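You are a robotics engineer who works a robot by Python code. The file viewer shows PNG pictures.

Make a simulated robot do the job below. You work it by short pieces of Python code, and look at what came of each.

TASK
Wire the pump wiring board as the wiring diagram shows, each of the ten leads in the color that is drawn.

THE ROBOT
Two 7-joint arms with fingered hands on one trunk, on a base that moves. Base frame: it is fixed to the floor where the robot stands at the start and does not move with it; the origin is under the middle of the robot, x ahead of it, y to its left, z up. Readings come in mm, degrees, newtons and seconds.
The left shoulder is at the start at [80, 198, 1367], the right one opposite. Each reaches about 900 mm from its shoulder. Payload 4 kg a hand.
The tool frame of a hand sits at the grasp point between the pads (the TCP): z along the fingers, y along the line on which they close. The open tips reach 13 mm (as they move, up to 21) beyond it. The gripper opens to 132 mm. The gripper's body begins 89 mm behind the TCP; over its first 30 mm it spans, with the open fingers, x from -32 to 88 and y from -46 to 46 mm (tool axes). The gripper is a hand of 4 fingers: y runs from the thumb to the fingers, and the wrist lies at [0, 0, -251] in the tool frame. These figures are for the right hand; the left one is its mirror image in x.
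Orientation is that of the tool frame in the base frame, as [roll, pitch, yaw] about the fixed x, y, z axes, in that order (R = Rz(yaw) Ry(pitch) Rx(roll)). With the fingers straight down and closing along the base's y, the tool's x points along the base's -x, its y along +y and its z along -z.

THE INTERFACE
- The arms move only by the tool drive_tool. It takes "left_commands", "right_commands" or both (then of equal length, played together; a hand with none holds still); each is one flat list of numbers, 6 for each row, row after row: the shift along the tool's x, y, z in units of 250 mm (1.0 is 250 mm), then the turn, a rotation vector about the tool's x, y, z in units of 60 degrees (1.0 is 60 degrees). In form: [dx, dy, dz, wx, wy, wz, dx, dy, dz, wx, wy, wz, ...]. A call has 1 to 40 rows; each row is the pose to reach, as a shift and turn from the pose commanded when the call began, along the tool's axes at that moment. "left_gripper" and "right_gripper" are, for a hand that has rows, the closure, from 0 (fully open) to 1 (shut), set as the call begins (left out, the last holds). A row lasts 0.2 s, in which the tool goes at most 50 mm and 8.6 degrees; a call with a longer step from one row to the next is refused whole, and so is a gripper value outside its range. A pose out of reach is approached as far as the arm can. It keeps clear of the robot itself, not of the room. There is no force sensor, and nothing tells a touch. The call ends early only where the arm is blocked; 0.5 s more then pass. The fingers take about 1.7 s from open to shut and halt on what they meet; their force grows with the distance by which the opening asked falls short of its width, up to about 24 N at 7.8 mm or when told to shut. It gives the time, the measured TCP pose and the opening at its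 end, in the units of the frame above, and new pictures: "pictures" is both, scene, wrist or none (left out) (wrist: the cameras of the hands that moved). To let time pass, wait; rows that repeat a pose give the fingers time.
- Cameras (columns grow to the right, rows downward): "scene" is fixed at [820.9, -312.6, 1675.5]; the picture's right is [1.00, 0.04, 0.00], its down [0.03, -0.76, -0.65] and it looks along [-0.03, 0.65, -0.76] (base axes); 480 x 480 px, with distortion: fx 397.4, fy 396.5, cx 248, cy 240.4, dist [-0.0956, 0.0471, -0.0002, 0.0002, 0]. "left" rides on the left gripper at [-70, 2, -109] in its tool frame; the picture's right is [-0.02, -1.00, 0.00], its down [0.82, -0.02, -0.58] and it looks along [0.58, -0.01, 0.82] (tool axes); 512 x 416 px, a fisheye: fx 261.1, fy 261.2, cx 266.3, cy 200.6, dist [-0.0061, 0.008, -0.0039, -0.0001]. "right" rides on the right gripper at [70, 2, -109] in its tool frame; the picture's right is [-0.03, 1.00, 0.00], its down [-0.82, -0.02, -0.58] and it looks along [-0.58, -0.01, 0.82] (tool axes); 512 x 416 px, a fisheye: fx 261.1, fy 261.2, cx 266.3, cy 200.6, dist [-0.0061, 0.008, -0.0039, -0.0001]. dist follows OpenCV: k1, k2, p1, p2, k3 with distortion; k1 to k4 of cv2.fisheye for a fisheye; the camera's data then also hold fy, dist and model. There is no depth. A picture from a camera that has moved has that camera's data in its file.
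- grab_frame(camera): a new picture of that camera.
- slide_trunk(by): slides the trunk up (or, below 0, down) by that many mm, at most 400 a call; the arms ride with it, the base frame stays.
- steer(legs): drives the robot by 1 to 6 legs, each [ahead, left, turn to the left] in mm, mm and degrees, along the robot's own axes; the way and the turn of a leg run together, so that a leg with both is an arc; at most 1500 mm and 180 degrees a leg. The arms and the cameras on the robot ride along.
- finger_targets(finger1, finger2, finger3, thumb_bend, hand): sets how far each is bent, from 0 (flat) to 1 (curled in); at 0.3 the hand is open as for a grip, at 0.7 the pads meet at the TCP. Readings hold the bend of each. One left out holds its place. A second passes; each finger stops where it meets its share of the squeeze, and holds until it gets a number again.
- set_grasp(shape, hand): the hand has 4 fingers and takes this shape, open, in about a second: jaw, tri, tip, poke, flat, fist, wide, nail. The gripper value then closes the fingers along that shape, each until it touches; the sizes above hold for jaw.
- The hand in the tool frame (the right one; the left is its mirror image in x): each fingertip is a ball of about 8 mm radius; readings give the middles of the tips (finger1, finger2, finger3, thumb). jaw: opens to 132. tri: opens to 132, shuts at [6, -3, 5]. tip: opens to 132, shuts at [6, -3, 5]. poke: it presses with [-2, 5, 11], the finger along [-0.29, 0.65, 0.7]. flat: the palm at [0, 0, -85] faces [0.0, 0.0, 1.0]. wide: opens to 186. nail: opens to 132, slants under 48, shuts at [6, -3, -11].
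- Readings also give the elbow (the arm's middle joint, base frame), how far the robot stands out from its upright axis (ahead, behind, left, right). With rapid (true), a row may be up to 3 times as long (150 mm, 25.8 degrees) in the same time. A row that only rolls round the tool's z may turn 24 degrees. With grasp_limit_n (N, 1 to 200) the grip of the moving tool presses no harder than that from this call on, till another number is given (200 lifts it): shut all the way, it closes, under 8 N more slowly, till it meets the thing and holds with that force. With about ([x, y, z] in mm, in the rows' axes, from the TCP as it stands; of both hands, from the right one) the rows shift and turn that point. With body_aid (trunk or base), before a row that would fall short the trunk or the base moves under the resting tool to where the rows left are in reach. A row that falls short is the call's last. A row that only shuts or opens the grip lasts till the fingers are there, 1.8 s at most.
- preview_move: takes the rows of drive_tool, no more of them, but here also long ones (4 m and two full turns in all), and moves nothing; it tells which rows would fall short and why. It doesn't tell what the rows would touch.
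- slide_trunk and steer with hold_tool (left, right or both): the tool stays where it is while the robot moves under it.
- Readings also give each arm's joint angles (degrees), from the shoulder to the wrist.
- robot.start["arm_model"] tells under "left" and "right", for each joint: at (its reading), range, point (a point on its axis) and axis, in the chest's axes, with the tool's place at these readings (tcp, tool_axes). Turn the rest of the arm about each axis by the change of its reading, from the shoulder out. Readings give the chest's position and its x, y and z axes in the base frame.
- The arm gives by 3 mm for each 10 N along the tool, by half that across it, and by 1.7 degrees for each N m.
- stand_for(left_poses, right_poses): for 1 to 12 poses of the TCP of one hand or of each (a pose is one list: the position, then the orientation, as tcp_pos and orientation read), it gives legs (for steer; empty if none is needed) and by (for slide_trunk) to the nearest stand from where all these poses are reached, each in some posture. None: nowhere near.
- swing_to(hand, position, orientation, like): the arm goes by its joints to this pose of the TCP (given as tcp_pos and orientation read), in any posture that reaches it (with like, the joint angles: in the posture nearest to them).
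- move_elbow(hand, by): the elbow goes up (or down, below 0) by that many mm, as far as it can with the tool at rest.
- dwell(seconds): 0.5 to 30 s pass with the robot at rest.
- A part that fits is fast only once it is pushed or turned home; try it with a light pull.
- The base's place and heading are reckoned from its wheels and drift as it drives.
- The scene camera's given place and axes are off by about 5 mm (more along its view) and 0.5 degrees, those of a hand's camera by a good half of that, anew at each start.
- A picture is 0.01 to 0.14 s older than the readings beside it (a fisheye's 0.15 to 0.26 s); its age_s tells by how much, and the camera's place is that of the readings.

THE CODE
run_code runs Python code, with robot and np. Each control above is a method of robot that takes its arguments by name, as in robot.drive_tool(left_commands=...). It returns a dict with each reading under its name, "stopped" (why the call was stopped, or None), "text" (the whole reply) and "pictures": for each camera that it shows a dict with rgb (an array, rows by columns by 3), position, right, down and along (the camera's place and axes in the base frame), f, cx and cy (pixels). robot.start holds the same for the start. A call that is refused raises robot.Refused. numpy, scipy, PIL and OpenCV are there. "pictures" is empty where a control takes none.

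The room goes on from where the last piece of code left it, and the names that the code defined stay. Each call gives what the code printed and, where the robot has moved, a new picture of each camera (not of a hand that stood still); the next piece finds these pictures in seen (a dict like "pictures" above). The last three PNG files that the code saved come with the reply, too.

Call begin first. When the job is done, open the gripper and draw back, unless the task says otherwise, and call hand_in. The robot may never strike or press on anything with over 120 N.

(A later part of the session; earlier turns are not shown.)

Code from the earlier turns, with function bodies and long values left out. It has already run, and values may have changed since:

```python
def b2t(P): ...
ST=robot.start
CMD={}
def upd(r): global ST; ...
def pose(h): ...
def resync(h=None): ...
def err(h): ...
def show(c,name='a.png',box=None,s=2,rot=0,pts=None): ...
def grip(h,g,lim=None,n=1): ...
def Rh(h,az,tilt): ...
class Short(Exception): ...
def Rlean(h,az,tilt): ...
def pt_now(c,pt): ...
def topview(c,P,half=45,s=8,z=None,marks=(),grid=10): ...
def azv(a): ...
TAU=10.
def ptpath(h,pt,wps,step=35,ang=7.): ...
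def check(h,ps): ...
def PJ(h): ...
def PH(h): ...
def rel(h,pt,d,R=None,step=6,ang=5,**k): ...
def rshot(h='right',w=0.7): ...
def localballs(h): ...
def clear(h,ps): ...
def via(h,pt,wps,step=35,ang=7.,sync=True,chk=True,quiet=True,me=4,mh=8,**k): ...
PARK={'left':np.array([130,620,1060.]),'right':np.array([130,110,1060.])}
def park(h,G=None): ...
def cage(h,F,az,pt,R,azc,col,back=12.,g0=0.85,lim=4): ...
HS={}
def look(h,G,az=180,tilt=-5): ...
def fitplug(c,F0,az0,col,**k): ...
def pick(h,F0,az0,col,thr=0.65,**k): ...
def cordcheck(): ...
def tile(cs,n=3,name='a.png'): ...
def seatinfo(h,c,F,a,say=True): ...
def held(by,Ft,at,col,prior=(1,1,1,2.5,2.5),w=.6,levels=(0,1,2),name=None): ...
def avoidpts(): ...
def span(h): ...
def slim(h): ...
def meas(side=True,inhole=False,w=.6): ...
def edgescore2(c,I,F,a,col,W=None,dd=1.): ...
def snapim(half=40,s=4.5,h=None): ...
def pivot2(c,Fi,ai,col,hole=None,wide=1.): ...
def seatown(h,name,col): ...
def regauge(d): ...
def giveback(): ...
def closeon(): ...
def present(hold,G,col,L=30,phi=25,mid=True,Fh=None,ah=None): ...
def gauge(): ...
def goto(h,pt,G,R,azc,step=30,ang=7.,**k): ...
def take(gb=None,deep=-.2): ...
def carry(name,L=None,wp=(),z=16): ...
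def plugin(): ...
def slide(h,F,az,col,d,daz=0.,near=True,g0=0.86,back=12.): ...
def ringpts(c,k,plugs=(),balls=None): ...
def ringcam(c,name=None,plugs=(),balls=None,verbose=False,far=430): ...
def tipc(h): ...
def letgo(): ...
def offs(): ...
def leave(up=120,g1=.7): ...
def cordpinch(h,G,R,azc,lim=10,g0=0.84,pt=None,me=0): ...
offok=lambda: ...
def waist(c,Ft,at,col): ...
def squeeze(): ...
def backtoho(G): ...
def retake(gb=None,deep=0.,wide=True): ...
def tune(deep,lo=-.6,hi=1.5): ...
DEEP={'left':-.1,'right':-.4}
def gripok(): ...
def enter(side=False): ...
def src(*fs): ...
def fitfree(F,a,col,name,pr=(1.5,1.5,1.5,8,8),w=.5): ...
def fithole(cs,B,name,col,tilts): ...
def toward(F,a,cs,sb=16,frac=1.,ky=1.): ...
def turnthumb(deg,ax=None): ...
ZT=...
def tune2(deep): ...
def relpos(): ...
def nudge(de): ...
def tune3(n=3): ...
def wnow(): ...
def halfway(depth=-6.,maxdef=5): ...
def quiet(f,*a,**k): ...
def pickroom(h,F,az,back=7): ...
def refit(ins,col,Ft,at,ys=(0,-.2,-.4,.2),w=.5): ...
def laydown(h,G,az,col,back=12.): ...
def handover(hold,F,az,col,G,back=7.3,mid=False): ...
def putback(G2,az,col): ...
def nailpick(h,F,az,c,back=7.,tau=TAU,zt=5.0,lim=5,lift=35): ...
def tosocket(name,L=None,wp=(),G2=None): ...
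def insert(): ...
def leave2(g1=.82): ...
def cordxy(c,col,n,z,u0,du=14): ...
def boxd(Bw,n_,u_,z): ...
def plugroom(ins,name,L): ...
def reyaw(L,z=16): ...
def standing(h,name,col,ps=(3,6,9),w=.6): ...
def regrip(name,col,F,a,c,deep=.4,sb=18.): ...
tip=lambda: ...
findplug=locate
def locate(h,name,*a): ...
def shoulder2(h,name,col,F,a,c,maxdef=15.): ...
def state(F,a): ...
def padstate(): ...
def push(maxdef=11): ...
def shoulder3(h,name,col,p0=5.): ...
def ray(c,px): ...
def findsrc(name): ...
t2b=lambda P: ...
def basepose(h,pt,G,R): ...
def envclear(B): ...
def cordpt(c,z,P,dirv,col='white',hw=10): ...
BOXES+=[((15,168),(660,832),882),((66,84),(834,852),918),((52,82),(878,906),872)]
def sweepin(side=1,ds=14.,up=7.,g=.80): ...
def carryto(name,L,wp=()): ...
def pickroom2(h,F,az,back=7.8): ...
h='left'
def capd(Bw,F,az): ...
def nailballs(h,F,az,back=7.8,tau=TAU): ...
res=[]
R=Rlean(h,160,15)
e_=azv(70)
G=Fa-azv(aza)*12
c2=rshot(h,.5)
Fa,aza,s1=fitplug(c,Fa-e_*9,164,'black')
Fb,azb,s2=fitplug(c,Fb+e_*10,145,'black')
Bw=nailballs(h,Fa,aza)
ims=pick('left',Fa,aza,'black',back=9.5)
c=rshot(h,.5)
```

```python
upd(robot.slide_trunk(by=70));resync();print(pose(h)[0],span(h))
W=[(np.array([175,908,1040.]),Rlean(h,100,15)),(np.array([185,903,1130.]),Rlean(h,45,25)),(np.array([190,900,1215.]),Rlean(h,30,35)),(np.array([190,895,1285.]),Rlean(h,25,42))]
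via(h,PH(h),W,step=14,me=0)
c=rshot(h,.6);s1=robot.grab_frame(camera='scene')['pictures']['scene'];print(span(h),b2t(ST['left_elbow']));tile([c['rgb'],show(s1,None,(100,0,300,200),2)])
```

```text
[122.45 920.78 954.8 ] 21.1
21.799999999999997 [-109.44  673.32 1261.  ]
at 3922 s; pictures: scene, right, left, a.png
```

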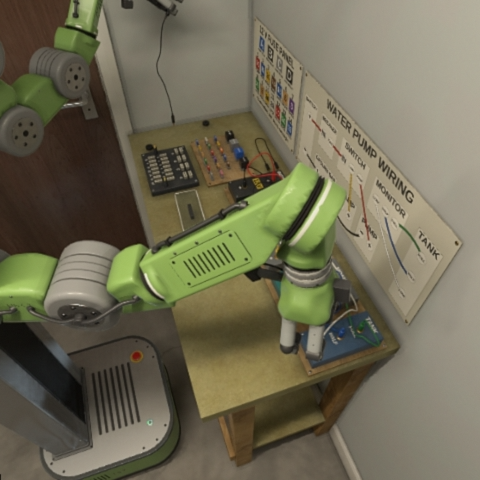

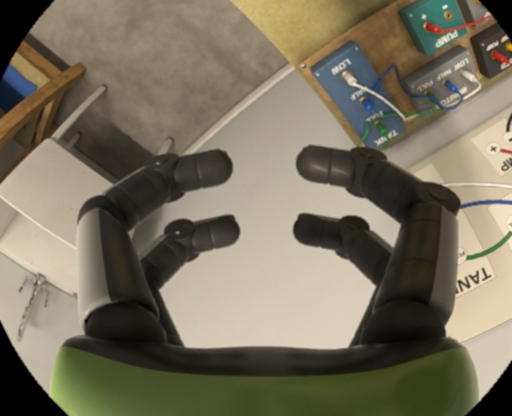

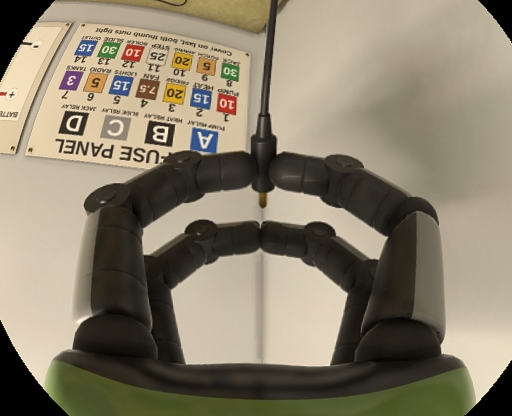

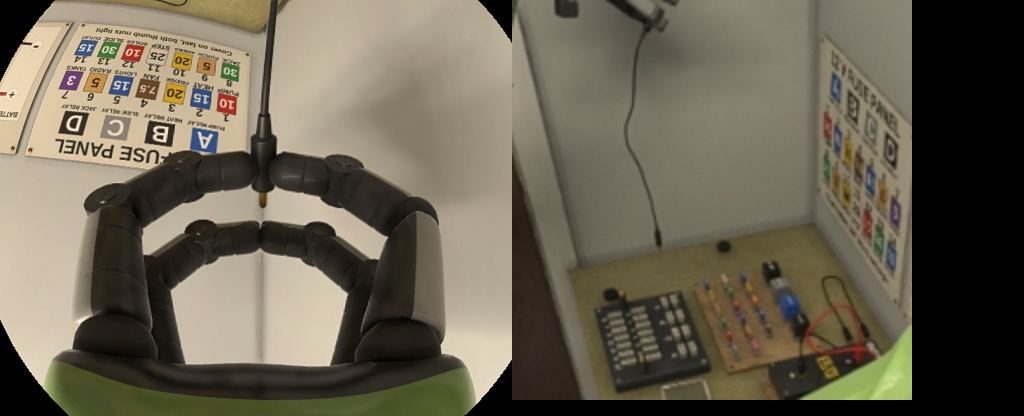

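```python
def bring(tail=(150,150),end=(140,340),azs=90):
    h='left'
    via(h,PH(h),[(np.array([195,700,1290.]),Rlean(h,15,45)),(np.array([185,480,1290.]),Rlean(h,0,48)),(np.array([170,300,1280.]),Rlean(h,-10,45)),(np.array([tail[0],tail[1]+15,1255.]),Rlean(h,-15,42))],step=16,me=0)
    upd(robot.dwell(seconds=1.));print(span(h))
    if span(h)<17: raise Short()
    T=np.array([tail[0],tail[1]+15.]);E=np.array(end,float)
    via(h,PH(h),[(np.r_[T+(E-T)*.1,1190.],Rlean(h,-5,35)),(np.r_[T+(E-T)*.4,1090.],Rlean(h,25,22)),(np.r_[T+(E-T)*.75,985.],Rlean(h,60,14)),(np.r_[E,900.],Rlean(h,azs,TAU))],step=14,me=0)
    return laydown(h,end,azs,'black',back=9.)
c,F,az=bring()
via(h,PH(h),[(np.array([150,300,1010.]),Rlean(h,45,5))],step=25,me=0);upd(robot.set_grasp(shape='jaw',hand=h))
c=look(h,np.array([170,260,1040.]),180,-3)
tile([c['rgb'],topview(c,[140,260],135,2.6,grid=20,marks=[F])])
```

```text
20.1
laid [150.6 347.6 857.4] 44.3 0.79
at 3954 s; pictures: scene, left, a.png
```

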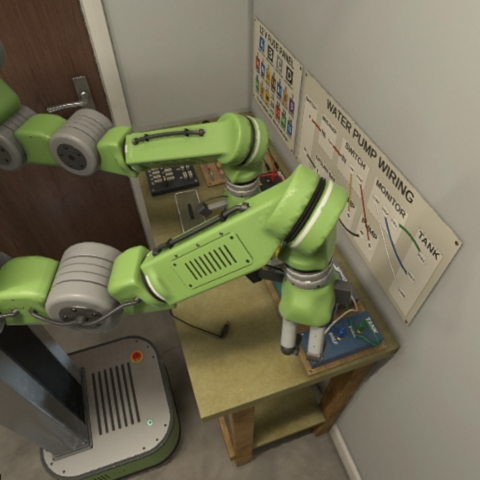

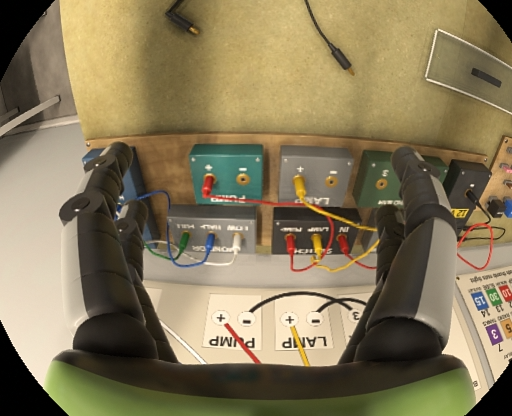

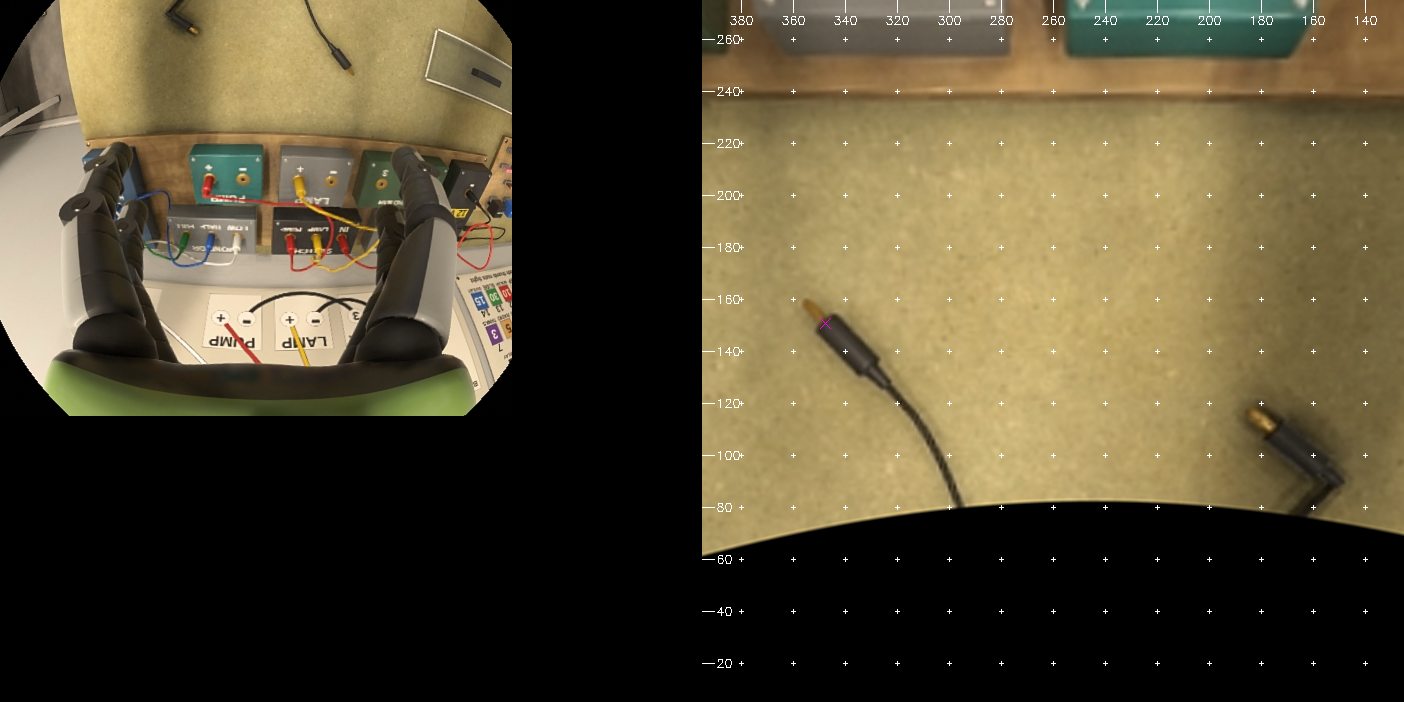

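```python
park('left',PARK['left']+[0,0,70])
z_=b2t(ST['chest position'])[2];upd(robot.slide_trunk(by=float(round(1352-z_))));resync();print(z_,pose('left')[0],pose('right')[0])
ims=pick('right',F,az,'black',back=7.8)[1:]
ims+=present('right',[172,400,970],'black',mid=False);room=cordcheck();tile(ims,4)
```

```text
1384.3 [ 145.55  615.17 1108.5 ] [ 192.31  -19.46 1103.9 ]
plug [150.6  348.46 857.35] 43.8 0.75
down [-0.07 -0.49 -0.33] span 21.9 -> 21.9
held [0.92 1.  ] [ 8.93 -0.02 -6.55] [-0.99 -0.01  0.13] from front 9.2 span 21.9 [7, 6]
cord [-0.56 -0.71  0.42] in taker [-0.13  0.99 -0.01] q 0.59 room 1.3
at 3988 s; pictures: scene, right, left, a.png
```

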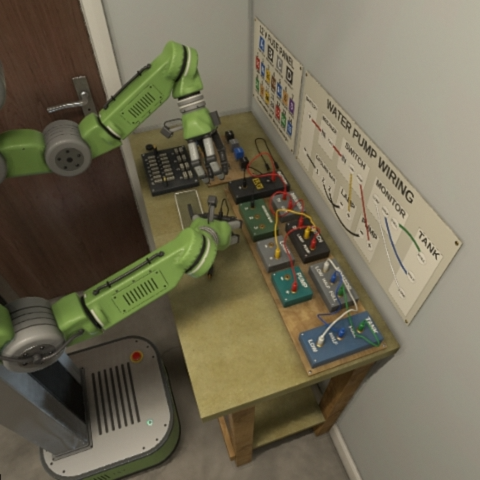

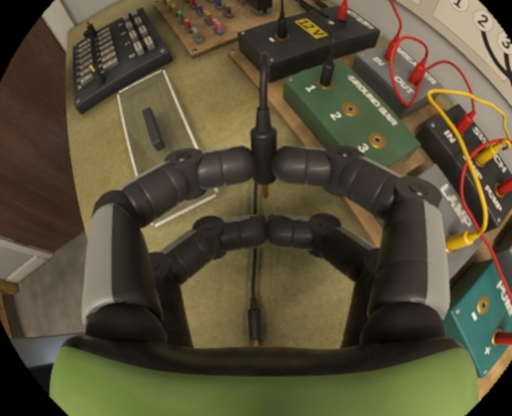

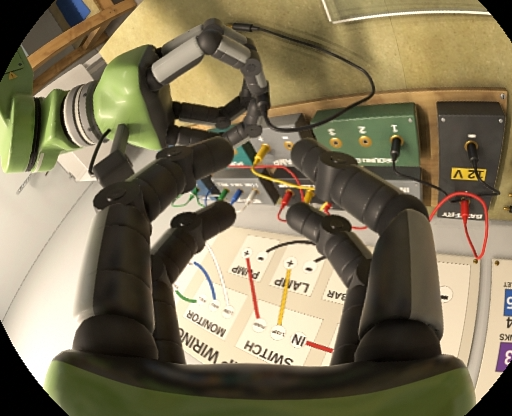

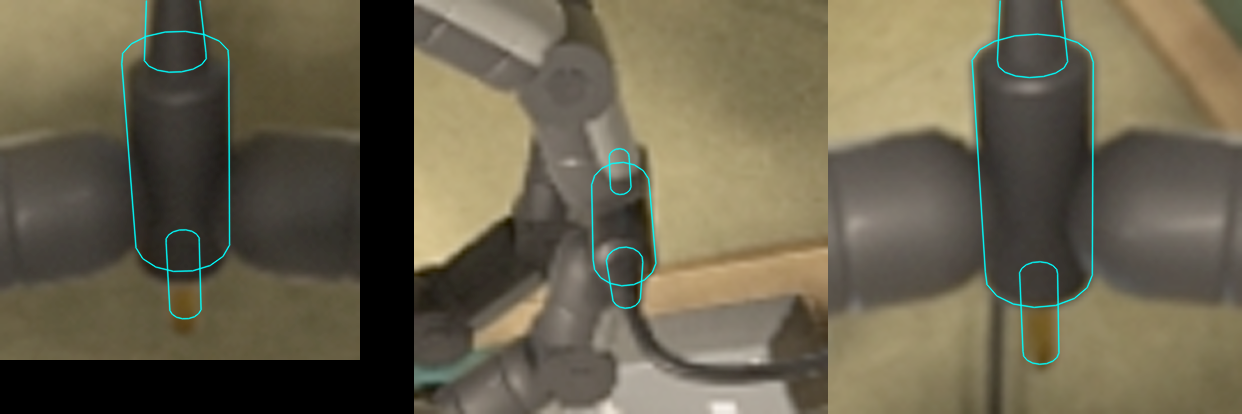

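```python
DEEP['left']=.4
ims=sweepin(up=6.);ims+=retake(deep=DEEP['left']);tile(ims,4)
ims+=squeeze();tile(ims,4)
```

```text
near [0.88 1.  ] [ 9.  -0.1 -6.8]
  off -0.7 side -0.4 along 1.8 turn 1 [0.62 1.07] [5, 2] [ 8.  -0.4 -6.4] [-0.99 -0.02  0.11]
  off -0.7 side -1.1 along -0.2 turn 1 [0.67 1.09] [6, 3] [ 8.1 -0.3 -6. ] [-0.99 -0.02  0.11]
  off 0.2 side -0.3 along -1.7 turn 1 [0.63 1.12] [6, 4] [ 8.7 -0.2 -5.8] [-0.99 -0.01  0.1 ]
  off -0.9 side -0.2 along 1.5 turn 1 [0.6  1.07] [5, 3] [ 8.6 -0.  -6.1] [-0.99 -0.01  0.1 ]
  off 1.2 side 0.2 along -0.2 turn 1 [0.64 1.07] [5, 4] [ 8.8  0.1 -5.6] [-0.99  0.    0.1 ]
  off -0.1 side -1.3 along -0.1 turn 1 [0.67 1.09] [6, 4] [ 8.7  0.1 -5.6] [-0.99  0.    0.1 ]
  span 18.6 holder shift 0.0 waist (np.float64(0.75), np.float64(1.9))
at 4010 s; pictures: scene, left, a.png
```

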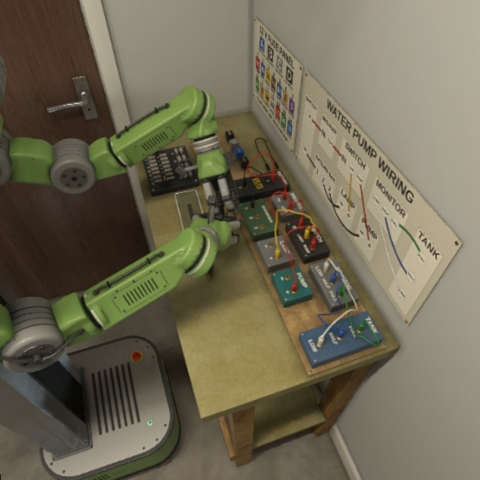

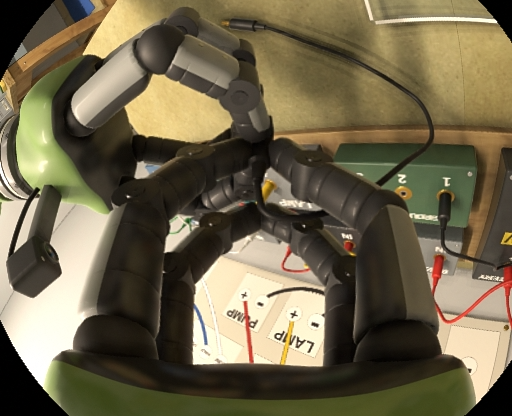

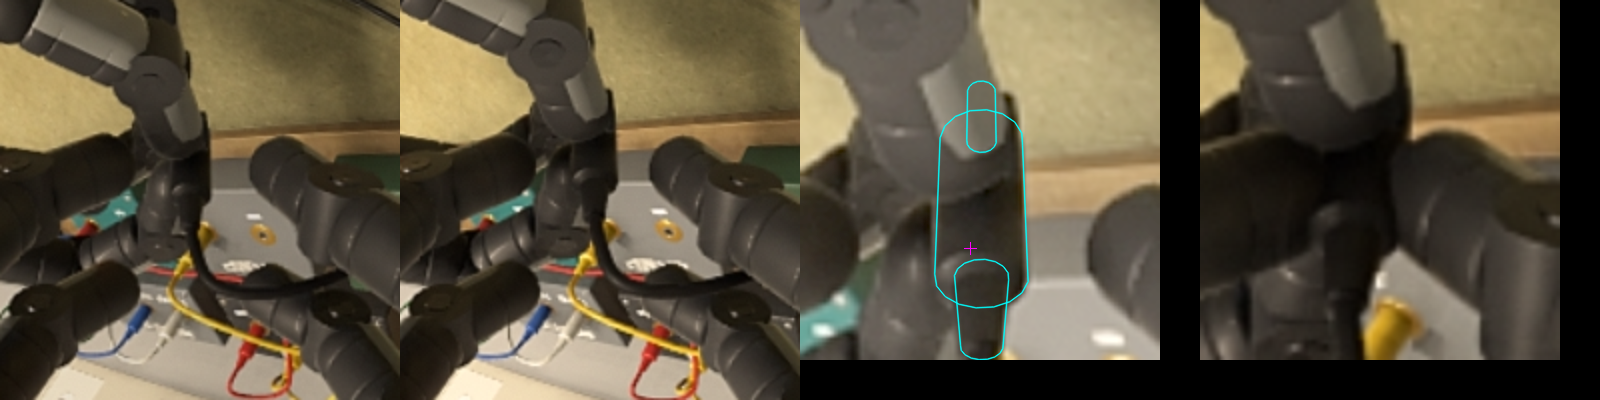

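```python
ims=letgo();w=wnow();c=rshot('left',.5)
ims.append((255*(np.array(show(c,None,(221,105,311,195),4))/255.)**.5).astype(np.uint8));tile(ims,4)
print([(L_,plugroom('left','G2',L_)) for L_ in(-55,-45,-30,0,10,15,20,25)])
```

```text
span 18.6 offset 0.1 from front 17.5 axis [-0.41 -0.04  0.91]
[1.15 0.75] [6, 7] 18.6
waist 0.85 span 18.6
[(-55, ((8.5, 'G1'), 132.4)), (-45, ((2.0, 'G1'), 136.2)), (-30, ((-7.2, 'G1'), 141.5)), (0, ((-0.5, 'G1'), 145.2)), (10, ((4.0, 'G1'), 145.2)), (15, ((4.1, 'G1'), 144.2)), (20, ((1.2, 'G1'), 143.2)), (25, ((-1.4, 'G1'), 142.5))]
at 4015 s; pictures: scene, right, a.png
```

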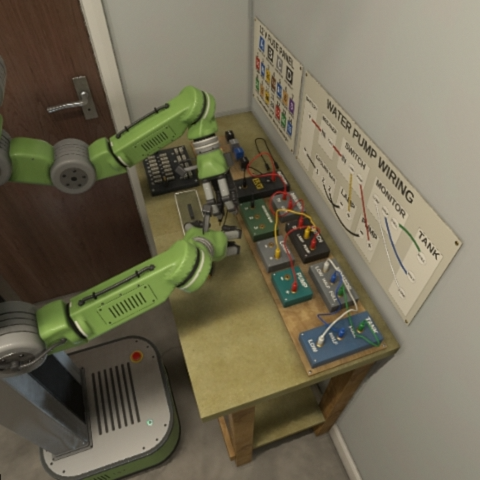

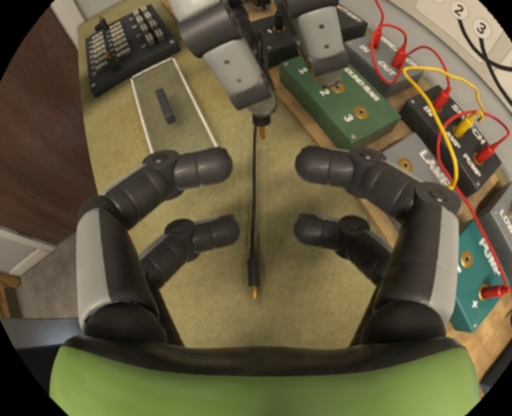

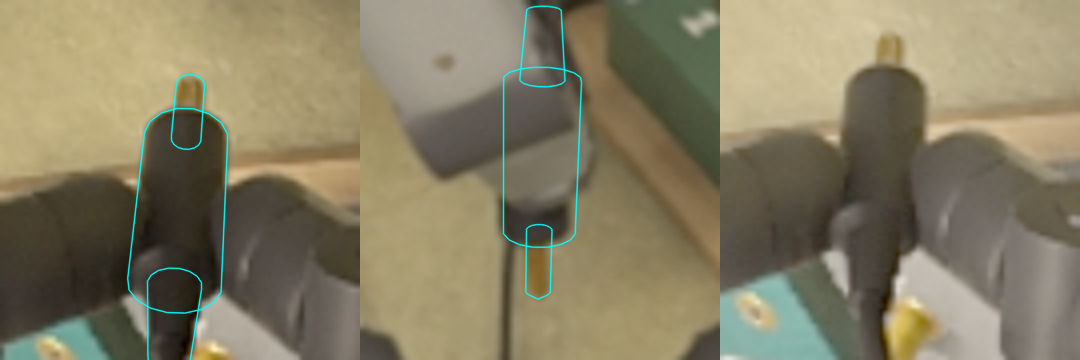

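```python
def insert():
    ins,col=HS['ins'],HS['col'];grip(ins,1.0,lim=24,n=2);quiet(meas,False,False,.5);w=waist(HS['c'],HS['Fi'],HS['ai'],col)[0];print('waist',w)
    if (col!='black' and not .45<w<.74) or span(ins)<16.5: tile([snapim()]);raise Short()
    ims=quiet(enter,False);tile(ims,4)
    if not HS['good']: raise Short()
    ims+=quiet(push);tile(ims,4)
    if not HS['good'] or HS['proud']>1.2: raise Short()
carryto('G2',-50,[[215,430,985],[260,445,975]])
```

```text
tip [ 2.6 -1.3 14.5]  tilt [ 0.3 -0.3] err [ 1.6  0.1 -0.3] fit 0.79 n [5] span 21.2 offset 0.2 from front 17.6 axis [-0.41 -0.04  0.91]
waist (np.float64(0.33), np.float64(-5.1))
at 4025 s; pictures: scene, right, left, a.png
```

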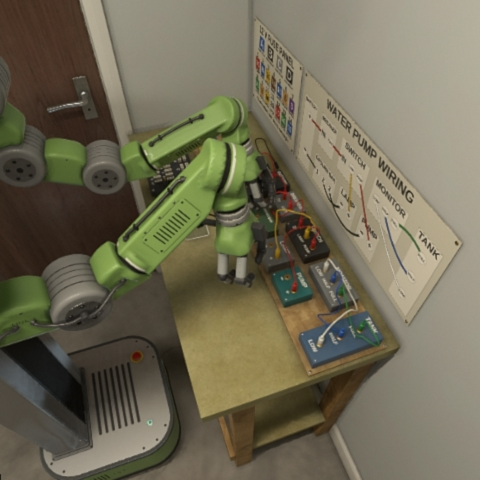

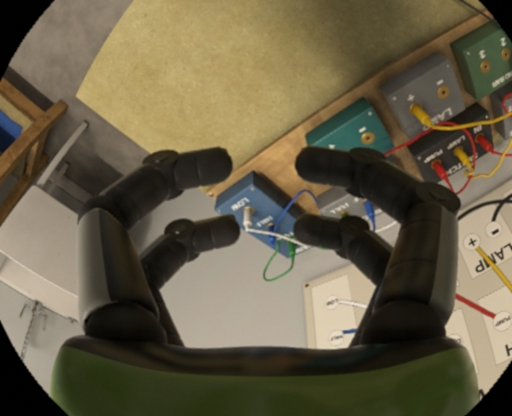

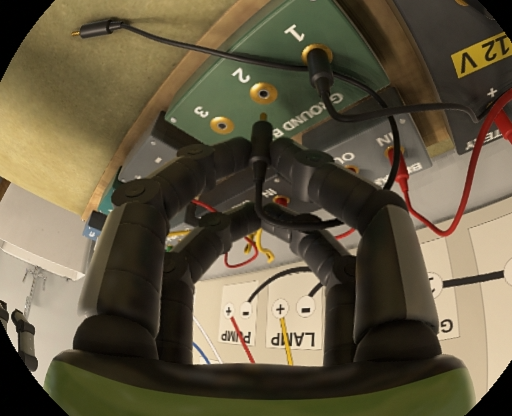

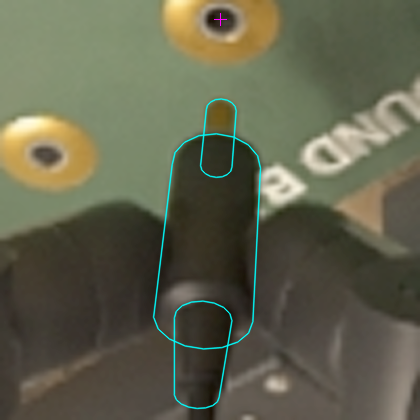

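```python
insert()
```

```text
tip [ 2.7 -1.5 14.5] tilt [ 0.2 -1.4] err [ 1.5 0.1 -0.2] 0.85 19.9 0.2 17.8

waist 0.32
 tip [-0.8 -0.4 4.9] tilt [0.3 0.3] err [ 1.7 -0.2 0.4] 0.84 19.9 0.3 17.9
 tip [-0.3 0.1 2.4] tilt [ 1. -0.4] err [ 0.3 -0.4 -0. ] 0.84 19.9 0.4 18.1
 tip [ 0.8 -0.7 0.2] tilt [ 1.4 -0.9] err [1.5 0.5 0.3] 0.86 19.9 0.4 18.2
 tip [ 1. -0.5 -0.6] tilt [ 1.7 -1.1] err [ 1.1 -0.2 -0.5] 0.87 19.9 0.4 18.3
 tip [ 0.1 0.3 -1.3] tilt [ 1.5 -1. ] err [ 2.2 -0.5 -0.1] 0.88 19.9 0.4 18.3
 tip [ 0.4 -0.5 -1.7] tilt [ 2.1 -1.6] err [1. 1.1 1.1] 0.87 19.9 0.4 18.2
 tip [ 0.6 -0.8 -3.6] tilt [ 4. -2.2] err [ 2.1 0.5 -0.6] 0.88 20.1 0.3 18.1

 tip [ 0.4 -0.3 -4.4] tilt [ 2.3 -1.5] err [0.7 1.5 0.9] 0.86 20.1 0.4 17.5
 tip [ 0.3 -0.3 -6.3] tilt [ 1.4 -1.3] err [ 1.2 -0.4 2.3] 0.90 20.1 0.5 17.5
 tip [ 0.3 -0.3 -7.1] tilt [ 0.3 -0.5] err [1. 1.5 3.9] 0.88 20.1 0.8 17.2
 tip [ 0.1 -0.1 -7.4] tilt [0.9 0.9] err [0.4 0. 4.7] 0.89 20.1 0.9 16.9
 tip [ 0. 0.2 -8.2] tilt [-1.4 2.2] err [ 1.7 -0.7 7.3] 0.85 20.1 1.1 16.4
 tip [ -0.1 0.4 -12.4] tilt [-0.5 1.4] err [0.8 0.2 5.5] 0.87 20.1 0.9 16.5
 tip [ -0.1 0.3 -12.5] tilt [-0.7 0.9] err [1.1 0. 6.6] 0.85 20.1 0.8 16.3
G2 proud -0.5 tilt [-0.1 -0.5] [1.07] 4
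at 4046 s; pictures: scene, left, a.png
```

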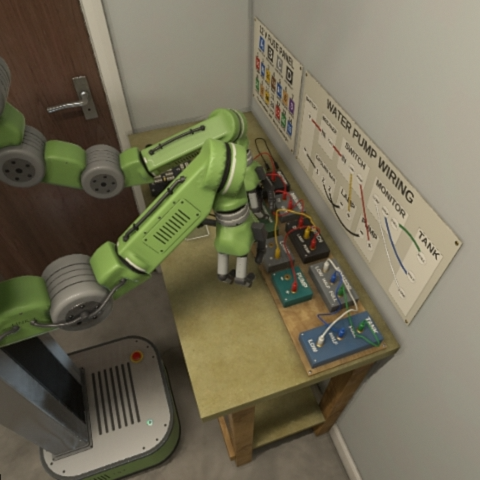

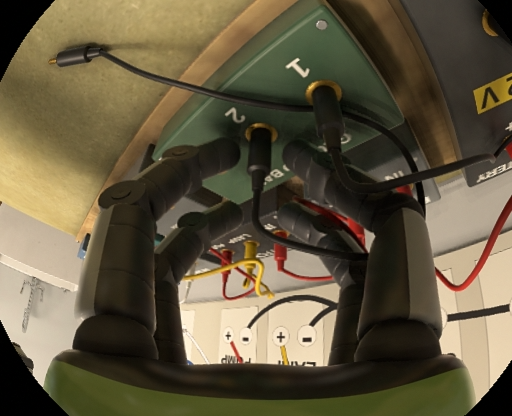

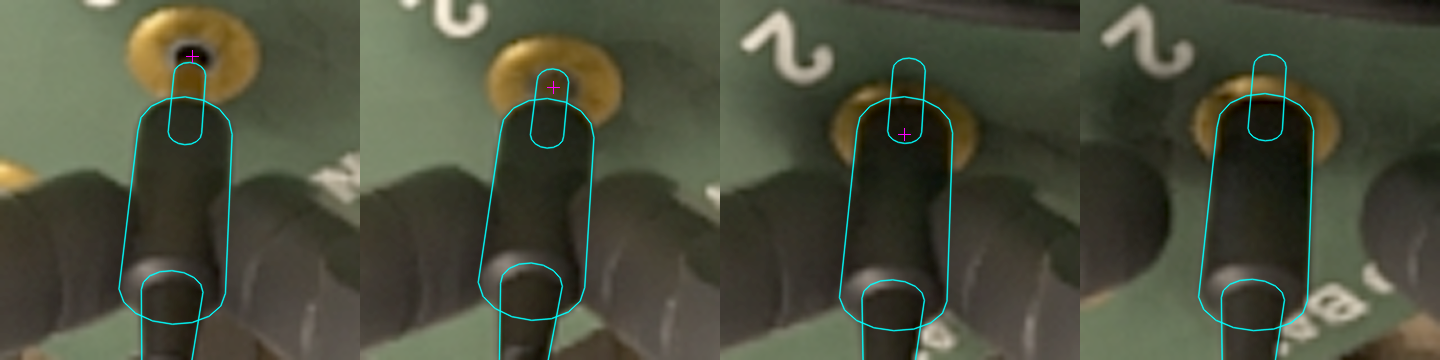

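```python
ins='left';z=CMD[ins][1][:,2];rel(ins,PJ(ins),-z*30,step=6);grip(ins,.68,lim=200);rel(ins,PJ(ins),-z*35,step=7);c1=rshot(ins,.5)
rel(ins,PJ(ins),-z*35,step=7);c2=rshot(ins,.5)
tile([c1['rgb'],c2['rgb']])
```

```text
at 4052 s; pictures: scene, left, a.png
```

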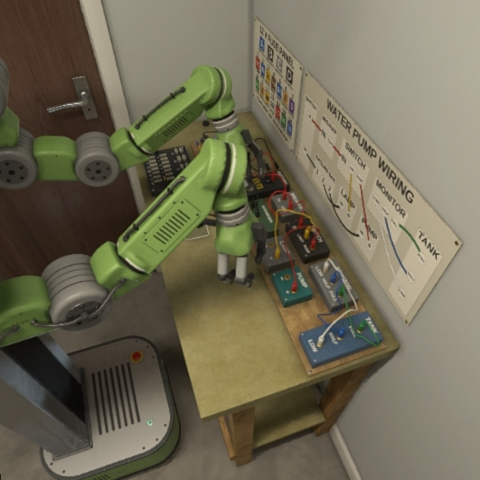

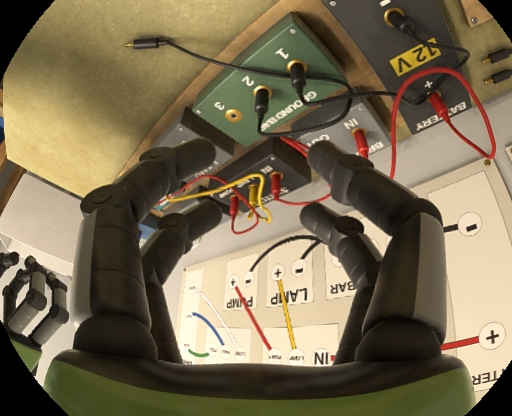

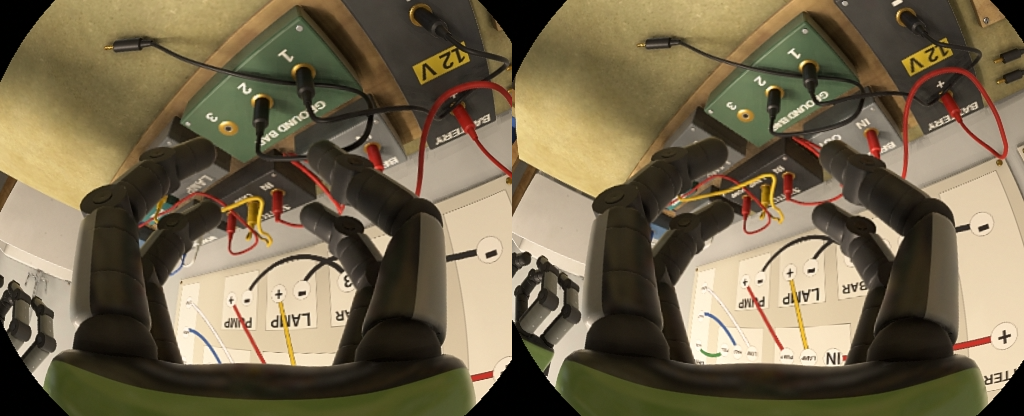

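```python
FA,azA=findplug(c2,(134,45),(158,41),'black')
upd(robot.set_grasp(shape='jaw',hand='right'))
via('right',PJ('right'),[(np.array([190,40,1110.]),Rh('right',-160,-25)),(np.array([200,-20,1210.]),Rh('right',-160,-35))],step=30)
h='left';grip(h,.6,lim=200)
via(h,PJ(h),[(np.array([250,600,1100.]),Rh(h,170,-28)),(np.array([260,760,1200.]),Rh(h,195,-35))],step=30)
z_=b2t(ST['chest position'])[2];upd(robot.slide_trunk(by=float(round(1180-z_))));resync();print(pose('left')[0],pose('right')[0],b2t(ST['chest position']))
via(h,PJ(h),[(np.array([400,790,950.]),Rlean(h,15,25))],step=25)
c=rshot(h,.6);tile([c['rgb'],topview(c,[400,750],110,3.2,grid=20,z=ZT+2)])
```

```text
plug [167.6 389.1 857.4] -139.7 0.76
[ 274.54  761.18 1060.8 ] [ 212.48  -13.59 1070.  ] [-319.07  345.05 1184.  ]
at 4067 s; pictures: scene, right, left, a.png
```

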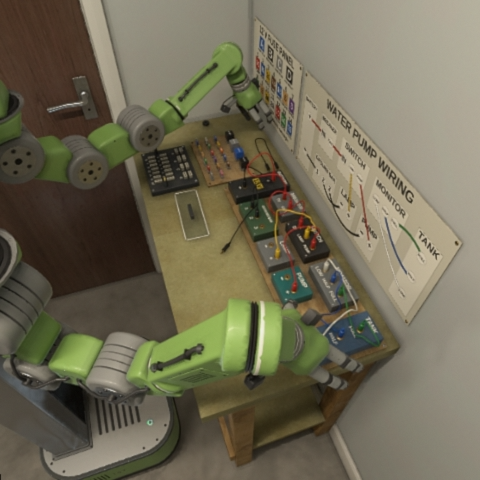

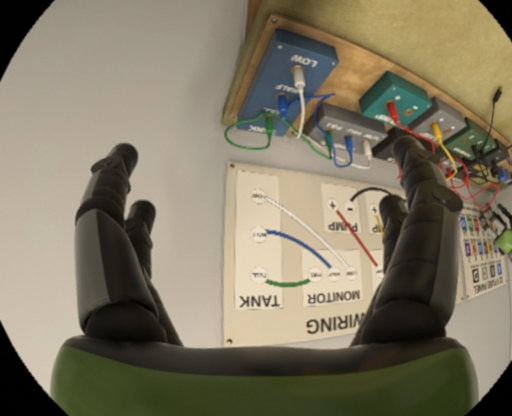

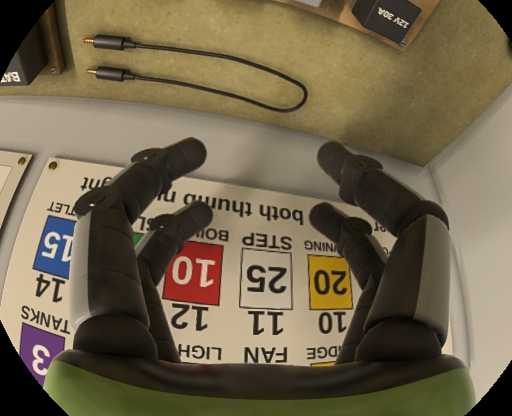

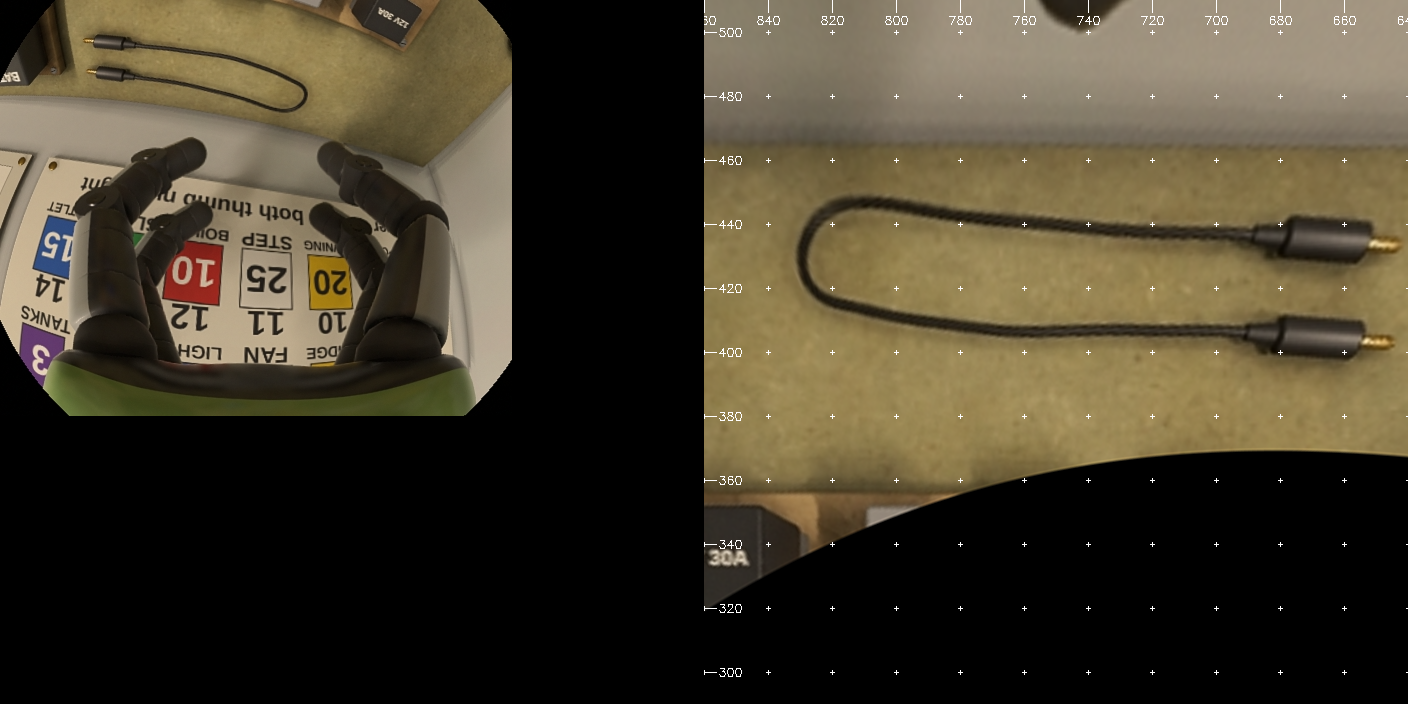

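```python
grip(h,1.0,lim=4);grip(h,1.0);R=Rlean(h,18,28);zp=ZT+8.2
W=[np.array([426,802,zp]),np.array([420,860,zp]),np.array([405,912,zp]),np.array([372,932,zp]),np.array([300,925,zp])]
print([clear(h,[(G-R@PJ(h),R)])[0] for G in W],check(h,ptpath(h,PJ(h),[(G,R) for G in W],25,7)))
via(h,PJ(h),[(W[0]+[-6,0,22],R)],step=15,me=0);c=rshot(h,.5)
rel(h,PJ(h),W[0]+[0,0,4]-pt_now(c,PJ(h)),step=5);c=rshot(h,.5);rel(h,PJ(h),W[0]-[0,0,.5]-pt_now(c,PJ(h)),step=2);c1=rshot(h,.5);print(pt_now(c1,PJ(h))-W[0],err(h))
rel(h,PJ(h),[-5,45,0],step=4);c2=rshot(h,.5);print(pt_now(c2,PJ(h)),err(h))
tile([c1['rgb'],c2['rgb']])
```

```text
PREVIEW left 15 left hand would fall short: row 10 (row 10: the arm is stretched; short by 6.0 mm and 0.0 degrees; another posture of the arm reaches the last pose; with body_aid the robot looks for a place from which the rows are in reach)
[(np.float64(0.20000000000004547), 'box0'), (np.float64(0.20000000000004547), 'box0'), (np.float64(0.20000000000004547), 'box0'), (np.float64(0.20000000000004547), 'box0'), (np.float64(-0.14743262928878842), 'box9')] False
[-1.71  0.77  1.35] (array([-3.28,  2.05,  3.06]), array([-0.05, -0.12, -0.05]))
[423.67 845.51 863.03] (array([0.7 , 0.17, 4.66]), array([-0.05, -0.12,  0.15]))
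at 4078 s; pictures: scene, left, a.png
```

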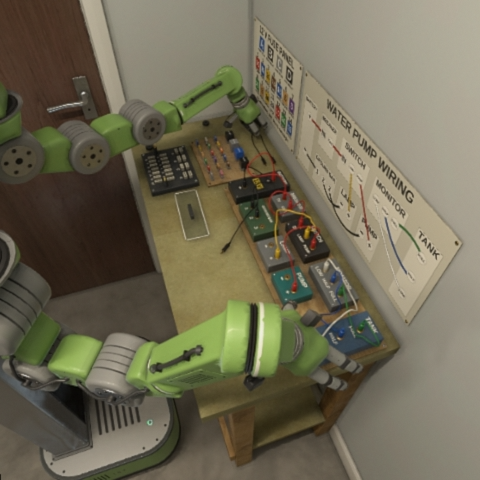

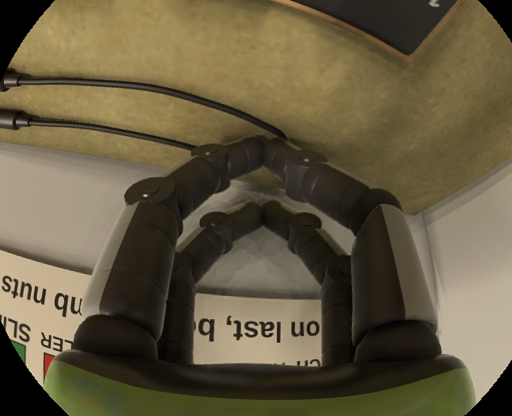

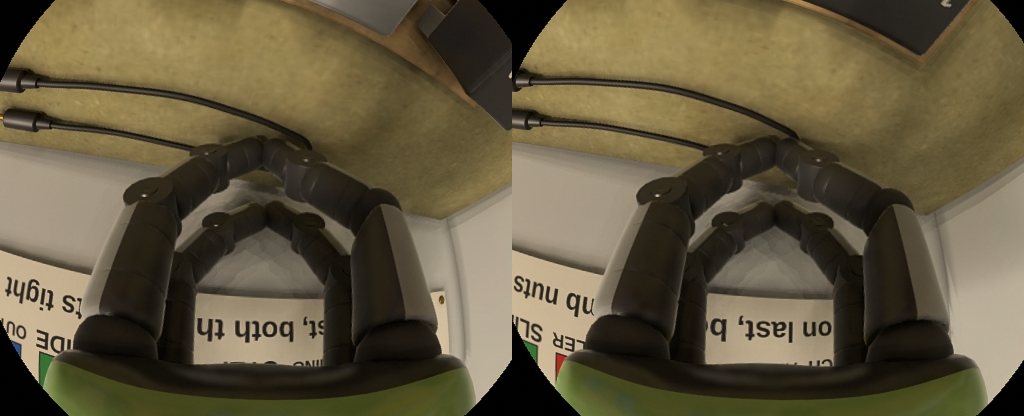

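```python
zc=(CMD[h][0]+CMD[h][1]@PJ(h))[2]+1.;R=CMD[h][1];print(zc)
via(h,PJ(h),[(np.array([412,880,zc]),R),(np.array([388,914,zc]),R),(np.array([350,922,zc]),R)],step=5,sync=False,me=-4);c1=rshot(h,.5);print(pt_now(c1,PJ(h)),err(h)[0])
via(h,PJ(h),[(np.array([300,918,zc]),R),(np.array([240,920,zc]),R)],step=5,sync=False,me=-4);c2=rshot(h,.5);print(pt_now(c2,PJ(h)),err(h)[0])
tile([c1['rgb'],c2['rgb']])
```

```text
859.3015988869892
[350.73 924.12 863.13] [1.17 3.27 3.86]
[241.17 921.33 861.89] [1.2  1.91 2.66]
at 4090 s; pictures: scene, left, a.png
```

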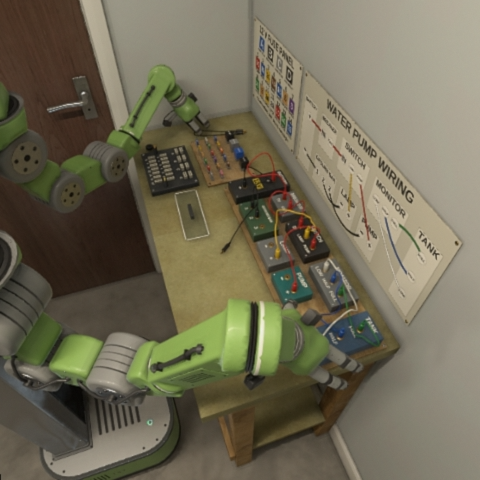

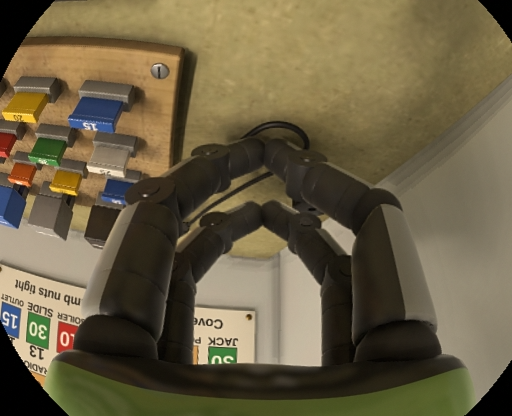

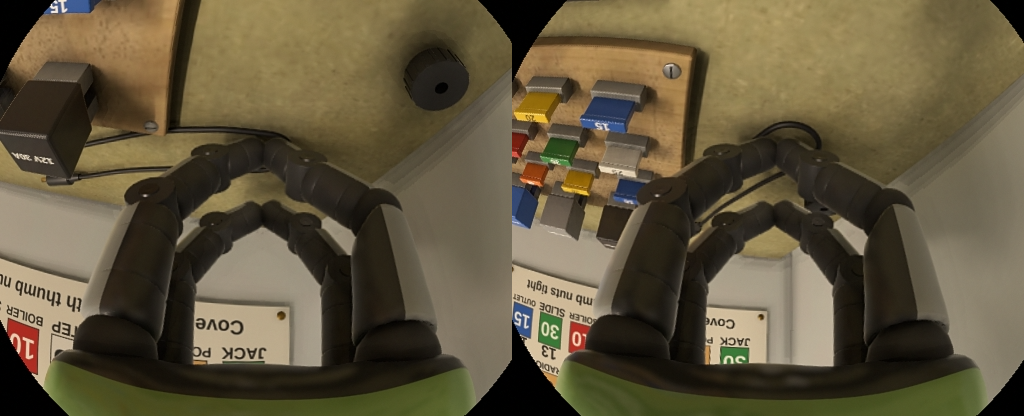

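```python
R2=Rlean(h,8,26)
via(h,PJ(h),[(np.array([190,930,zc]),R2),(np.array([130,940,zc]),R2),(np.array([85,944,zc]),R2)],step=5,sync=False,me=-4);c1=rshot(h,.5);print(pt_now(c1,PJ(h)),err(h)[0],b2t(ST['left_elbow']))
via(h,PJ(h),[(np.array([90,940,900.]),R2)],step=8,me=-4);grip(h,.7,lim=200)
via(h,PJ(h),[(np.array([230,900,985.]),Rlean(h,20,14))],step=20);c=rshot(h,.6)
tile([c1['rgb'],c['rgb'],topview(c,[220,925],100,2.6,grid=20)])
```

```text
[ 85.07 945.34 862.06] [0.22 2.04 2.76] [-153.01  690.93  965.7 ]
at 4103 s; pictures: scene, left, a.png
```

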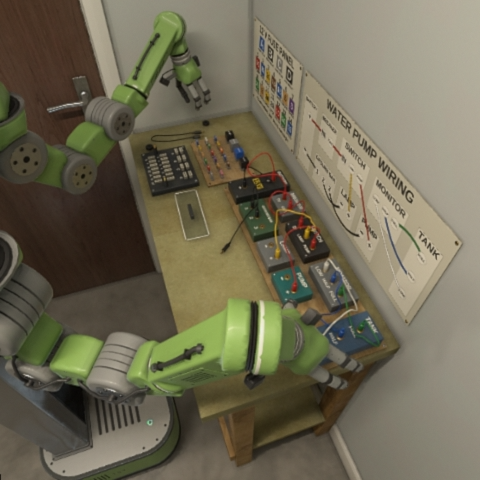

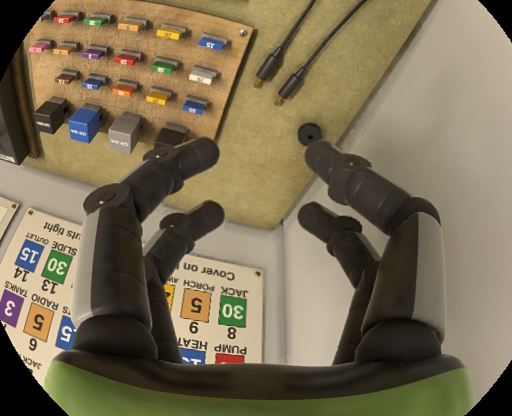

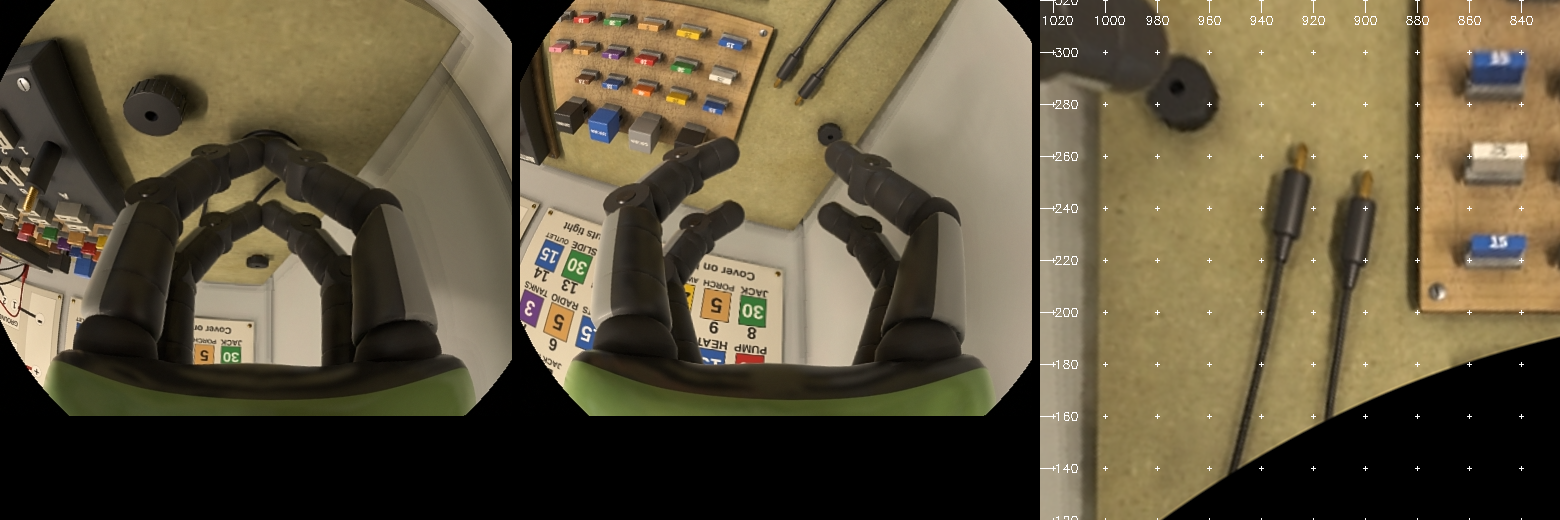

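```python
Fl,azl,s1=fitplug(c,np.array([253,927,ZT+5.3]),-8,'black');Fr,azr,s2=fitplug(c,np.array([243,902,ZT+5.3]),-8,'black');print(Fl,azl,s1,Fr,azr,s2)
res=[]
for n_ in range(185,226,8):
  for u_ in range(932,950,4):
    for a_ in(-8,0,8):
        Bw=nailballs(h,np.array([n_,u_,ZT+5.3]),a_,9.5);v=[capd(Bw,Fr,azr)]+[boxd(Bw,*BOXES[i]) for i in(3,4,7,9,10,11,12)]+[round(1018-(Bw[:,1]+Bw[:,3]).max())];res.append((min(v),n_,u_,a_,v))
res.sort(reverse=True)
for r_ in res[:4]: print(r_)
_,n_,u_,a_,_=res[0]
F2,az2=slide(h,Fl+[0,2,0],azl,'black',[[(n_-Fl[0])/2,u_-Fl[1]],[n_-Fl[0],u_-Fl[1]-1]],daz=a_-azl,near=True,g0=.875,back=12.)
c=rshot(h,.6);F,az,sc=fitplug(c,F2,az2,'black');print(F2,az2,F,az,sc)
tile([c['rgb'],topview(c,[200,925],70,3,marks=[F])])
```

```text
[252.74 926.18 857.35] -11.565891388829037 0.8273585789740653 [242.22 900.95 857.35] -10.136685524030128 0.8295632175897453
(3, 185, 944, 0, [3.2, 26.7, 16.3, 17.0, 51.6, 44.0, 79.4, 74.9, 3])
(2, 201, 944, 8, [2.5, 28.4, 11.5, 16.8, 38.1, 47.8, 76.5, 75.5, 2])
(2, 193, 944, 8, [2.2, 26.0, 14.2, 19.2, 46.1, 44.9, 74.1, 72.8, 2])
(2, 185, 944, 8, [2.6, 25.3, 18.8, 19.2, 54.1, 43.1, 72.2, 70.8, 2])
cage [ 0.29 -0.35  1.64] [[-18.8, 9.4, 5.2], [18.4, 7.2, 4.7], [17.7, -6.3, 3.9], [-17.8, -8.8, 5.4]]
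[185.24 947.41 857.35] 0.0 [184.92 945.96 857.35] -3.301691549986612 0.7473251632510289
at 4118 s; pictures: scene, left, a.png
```

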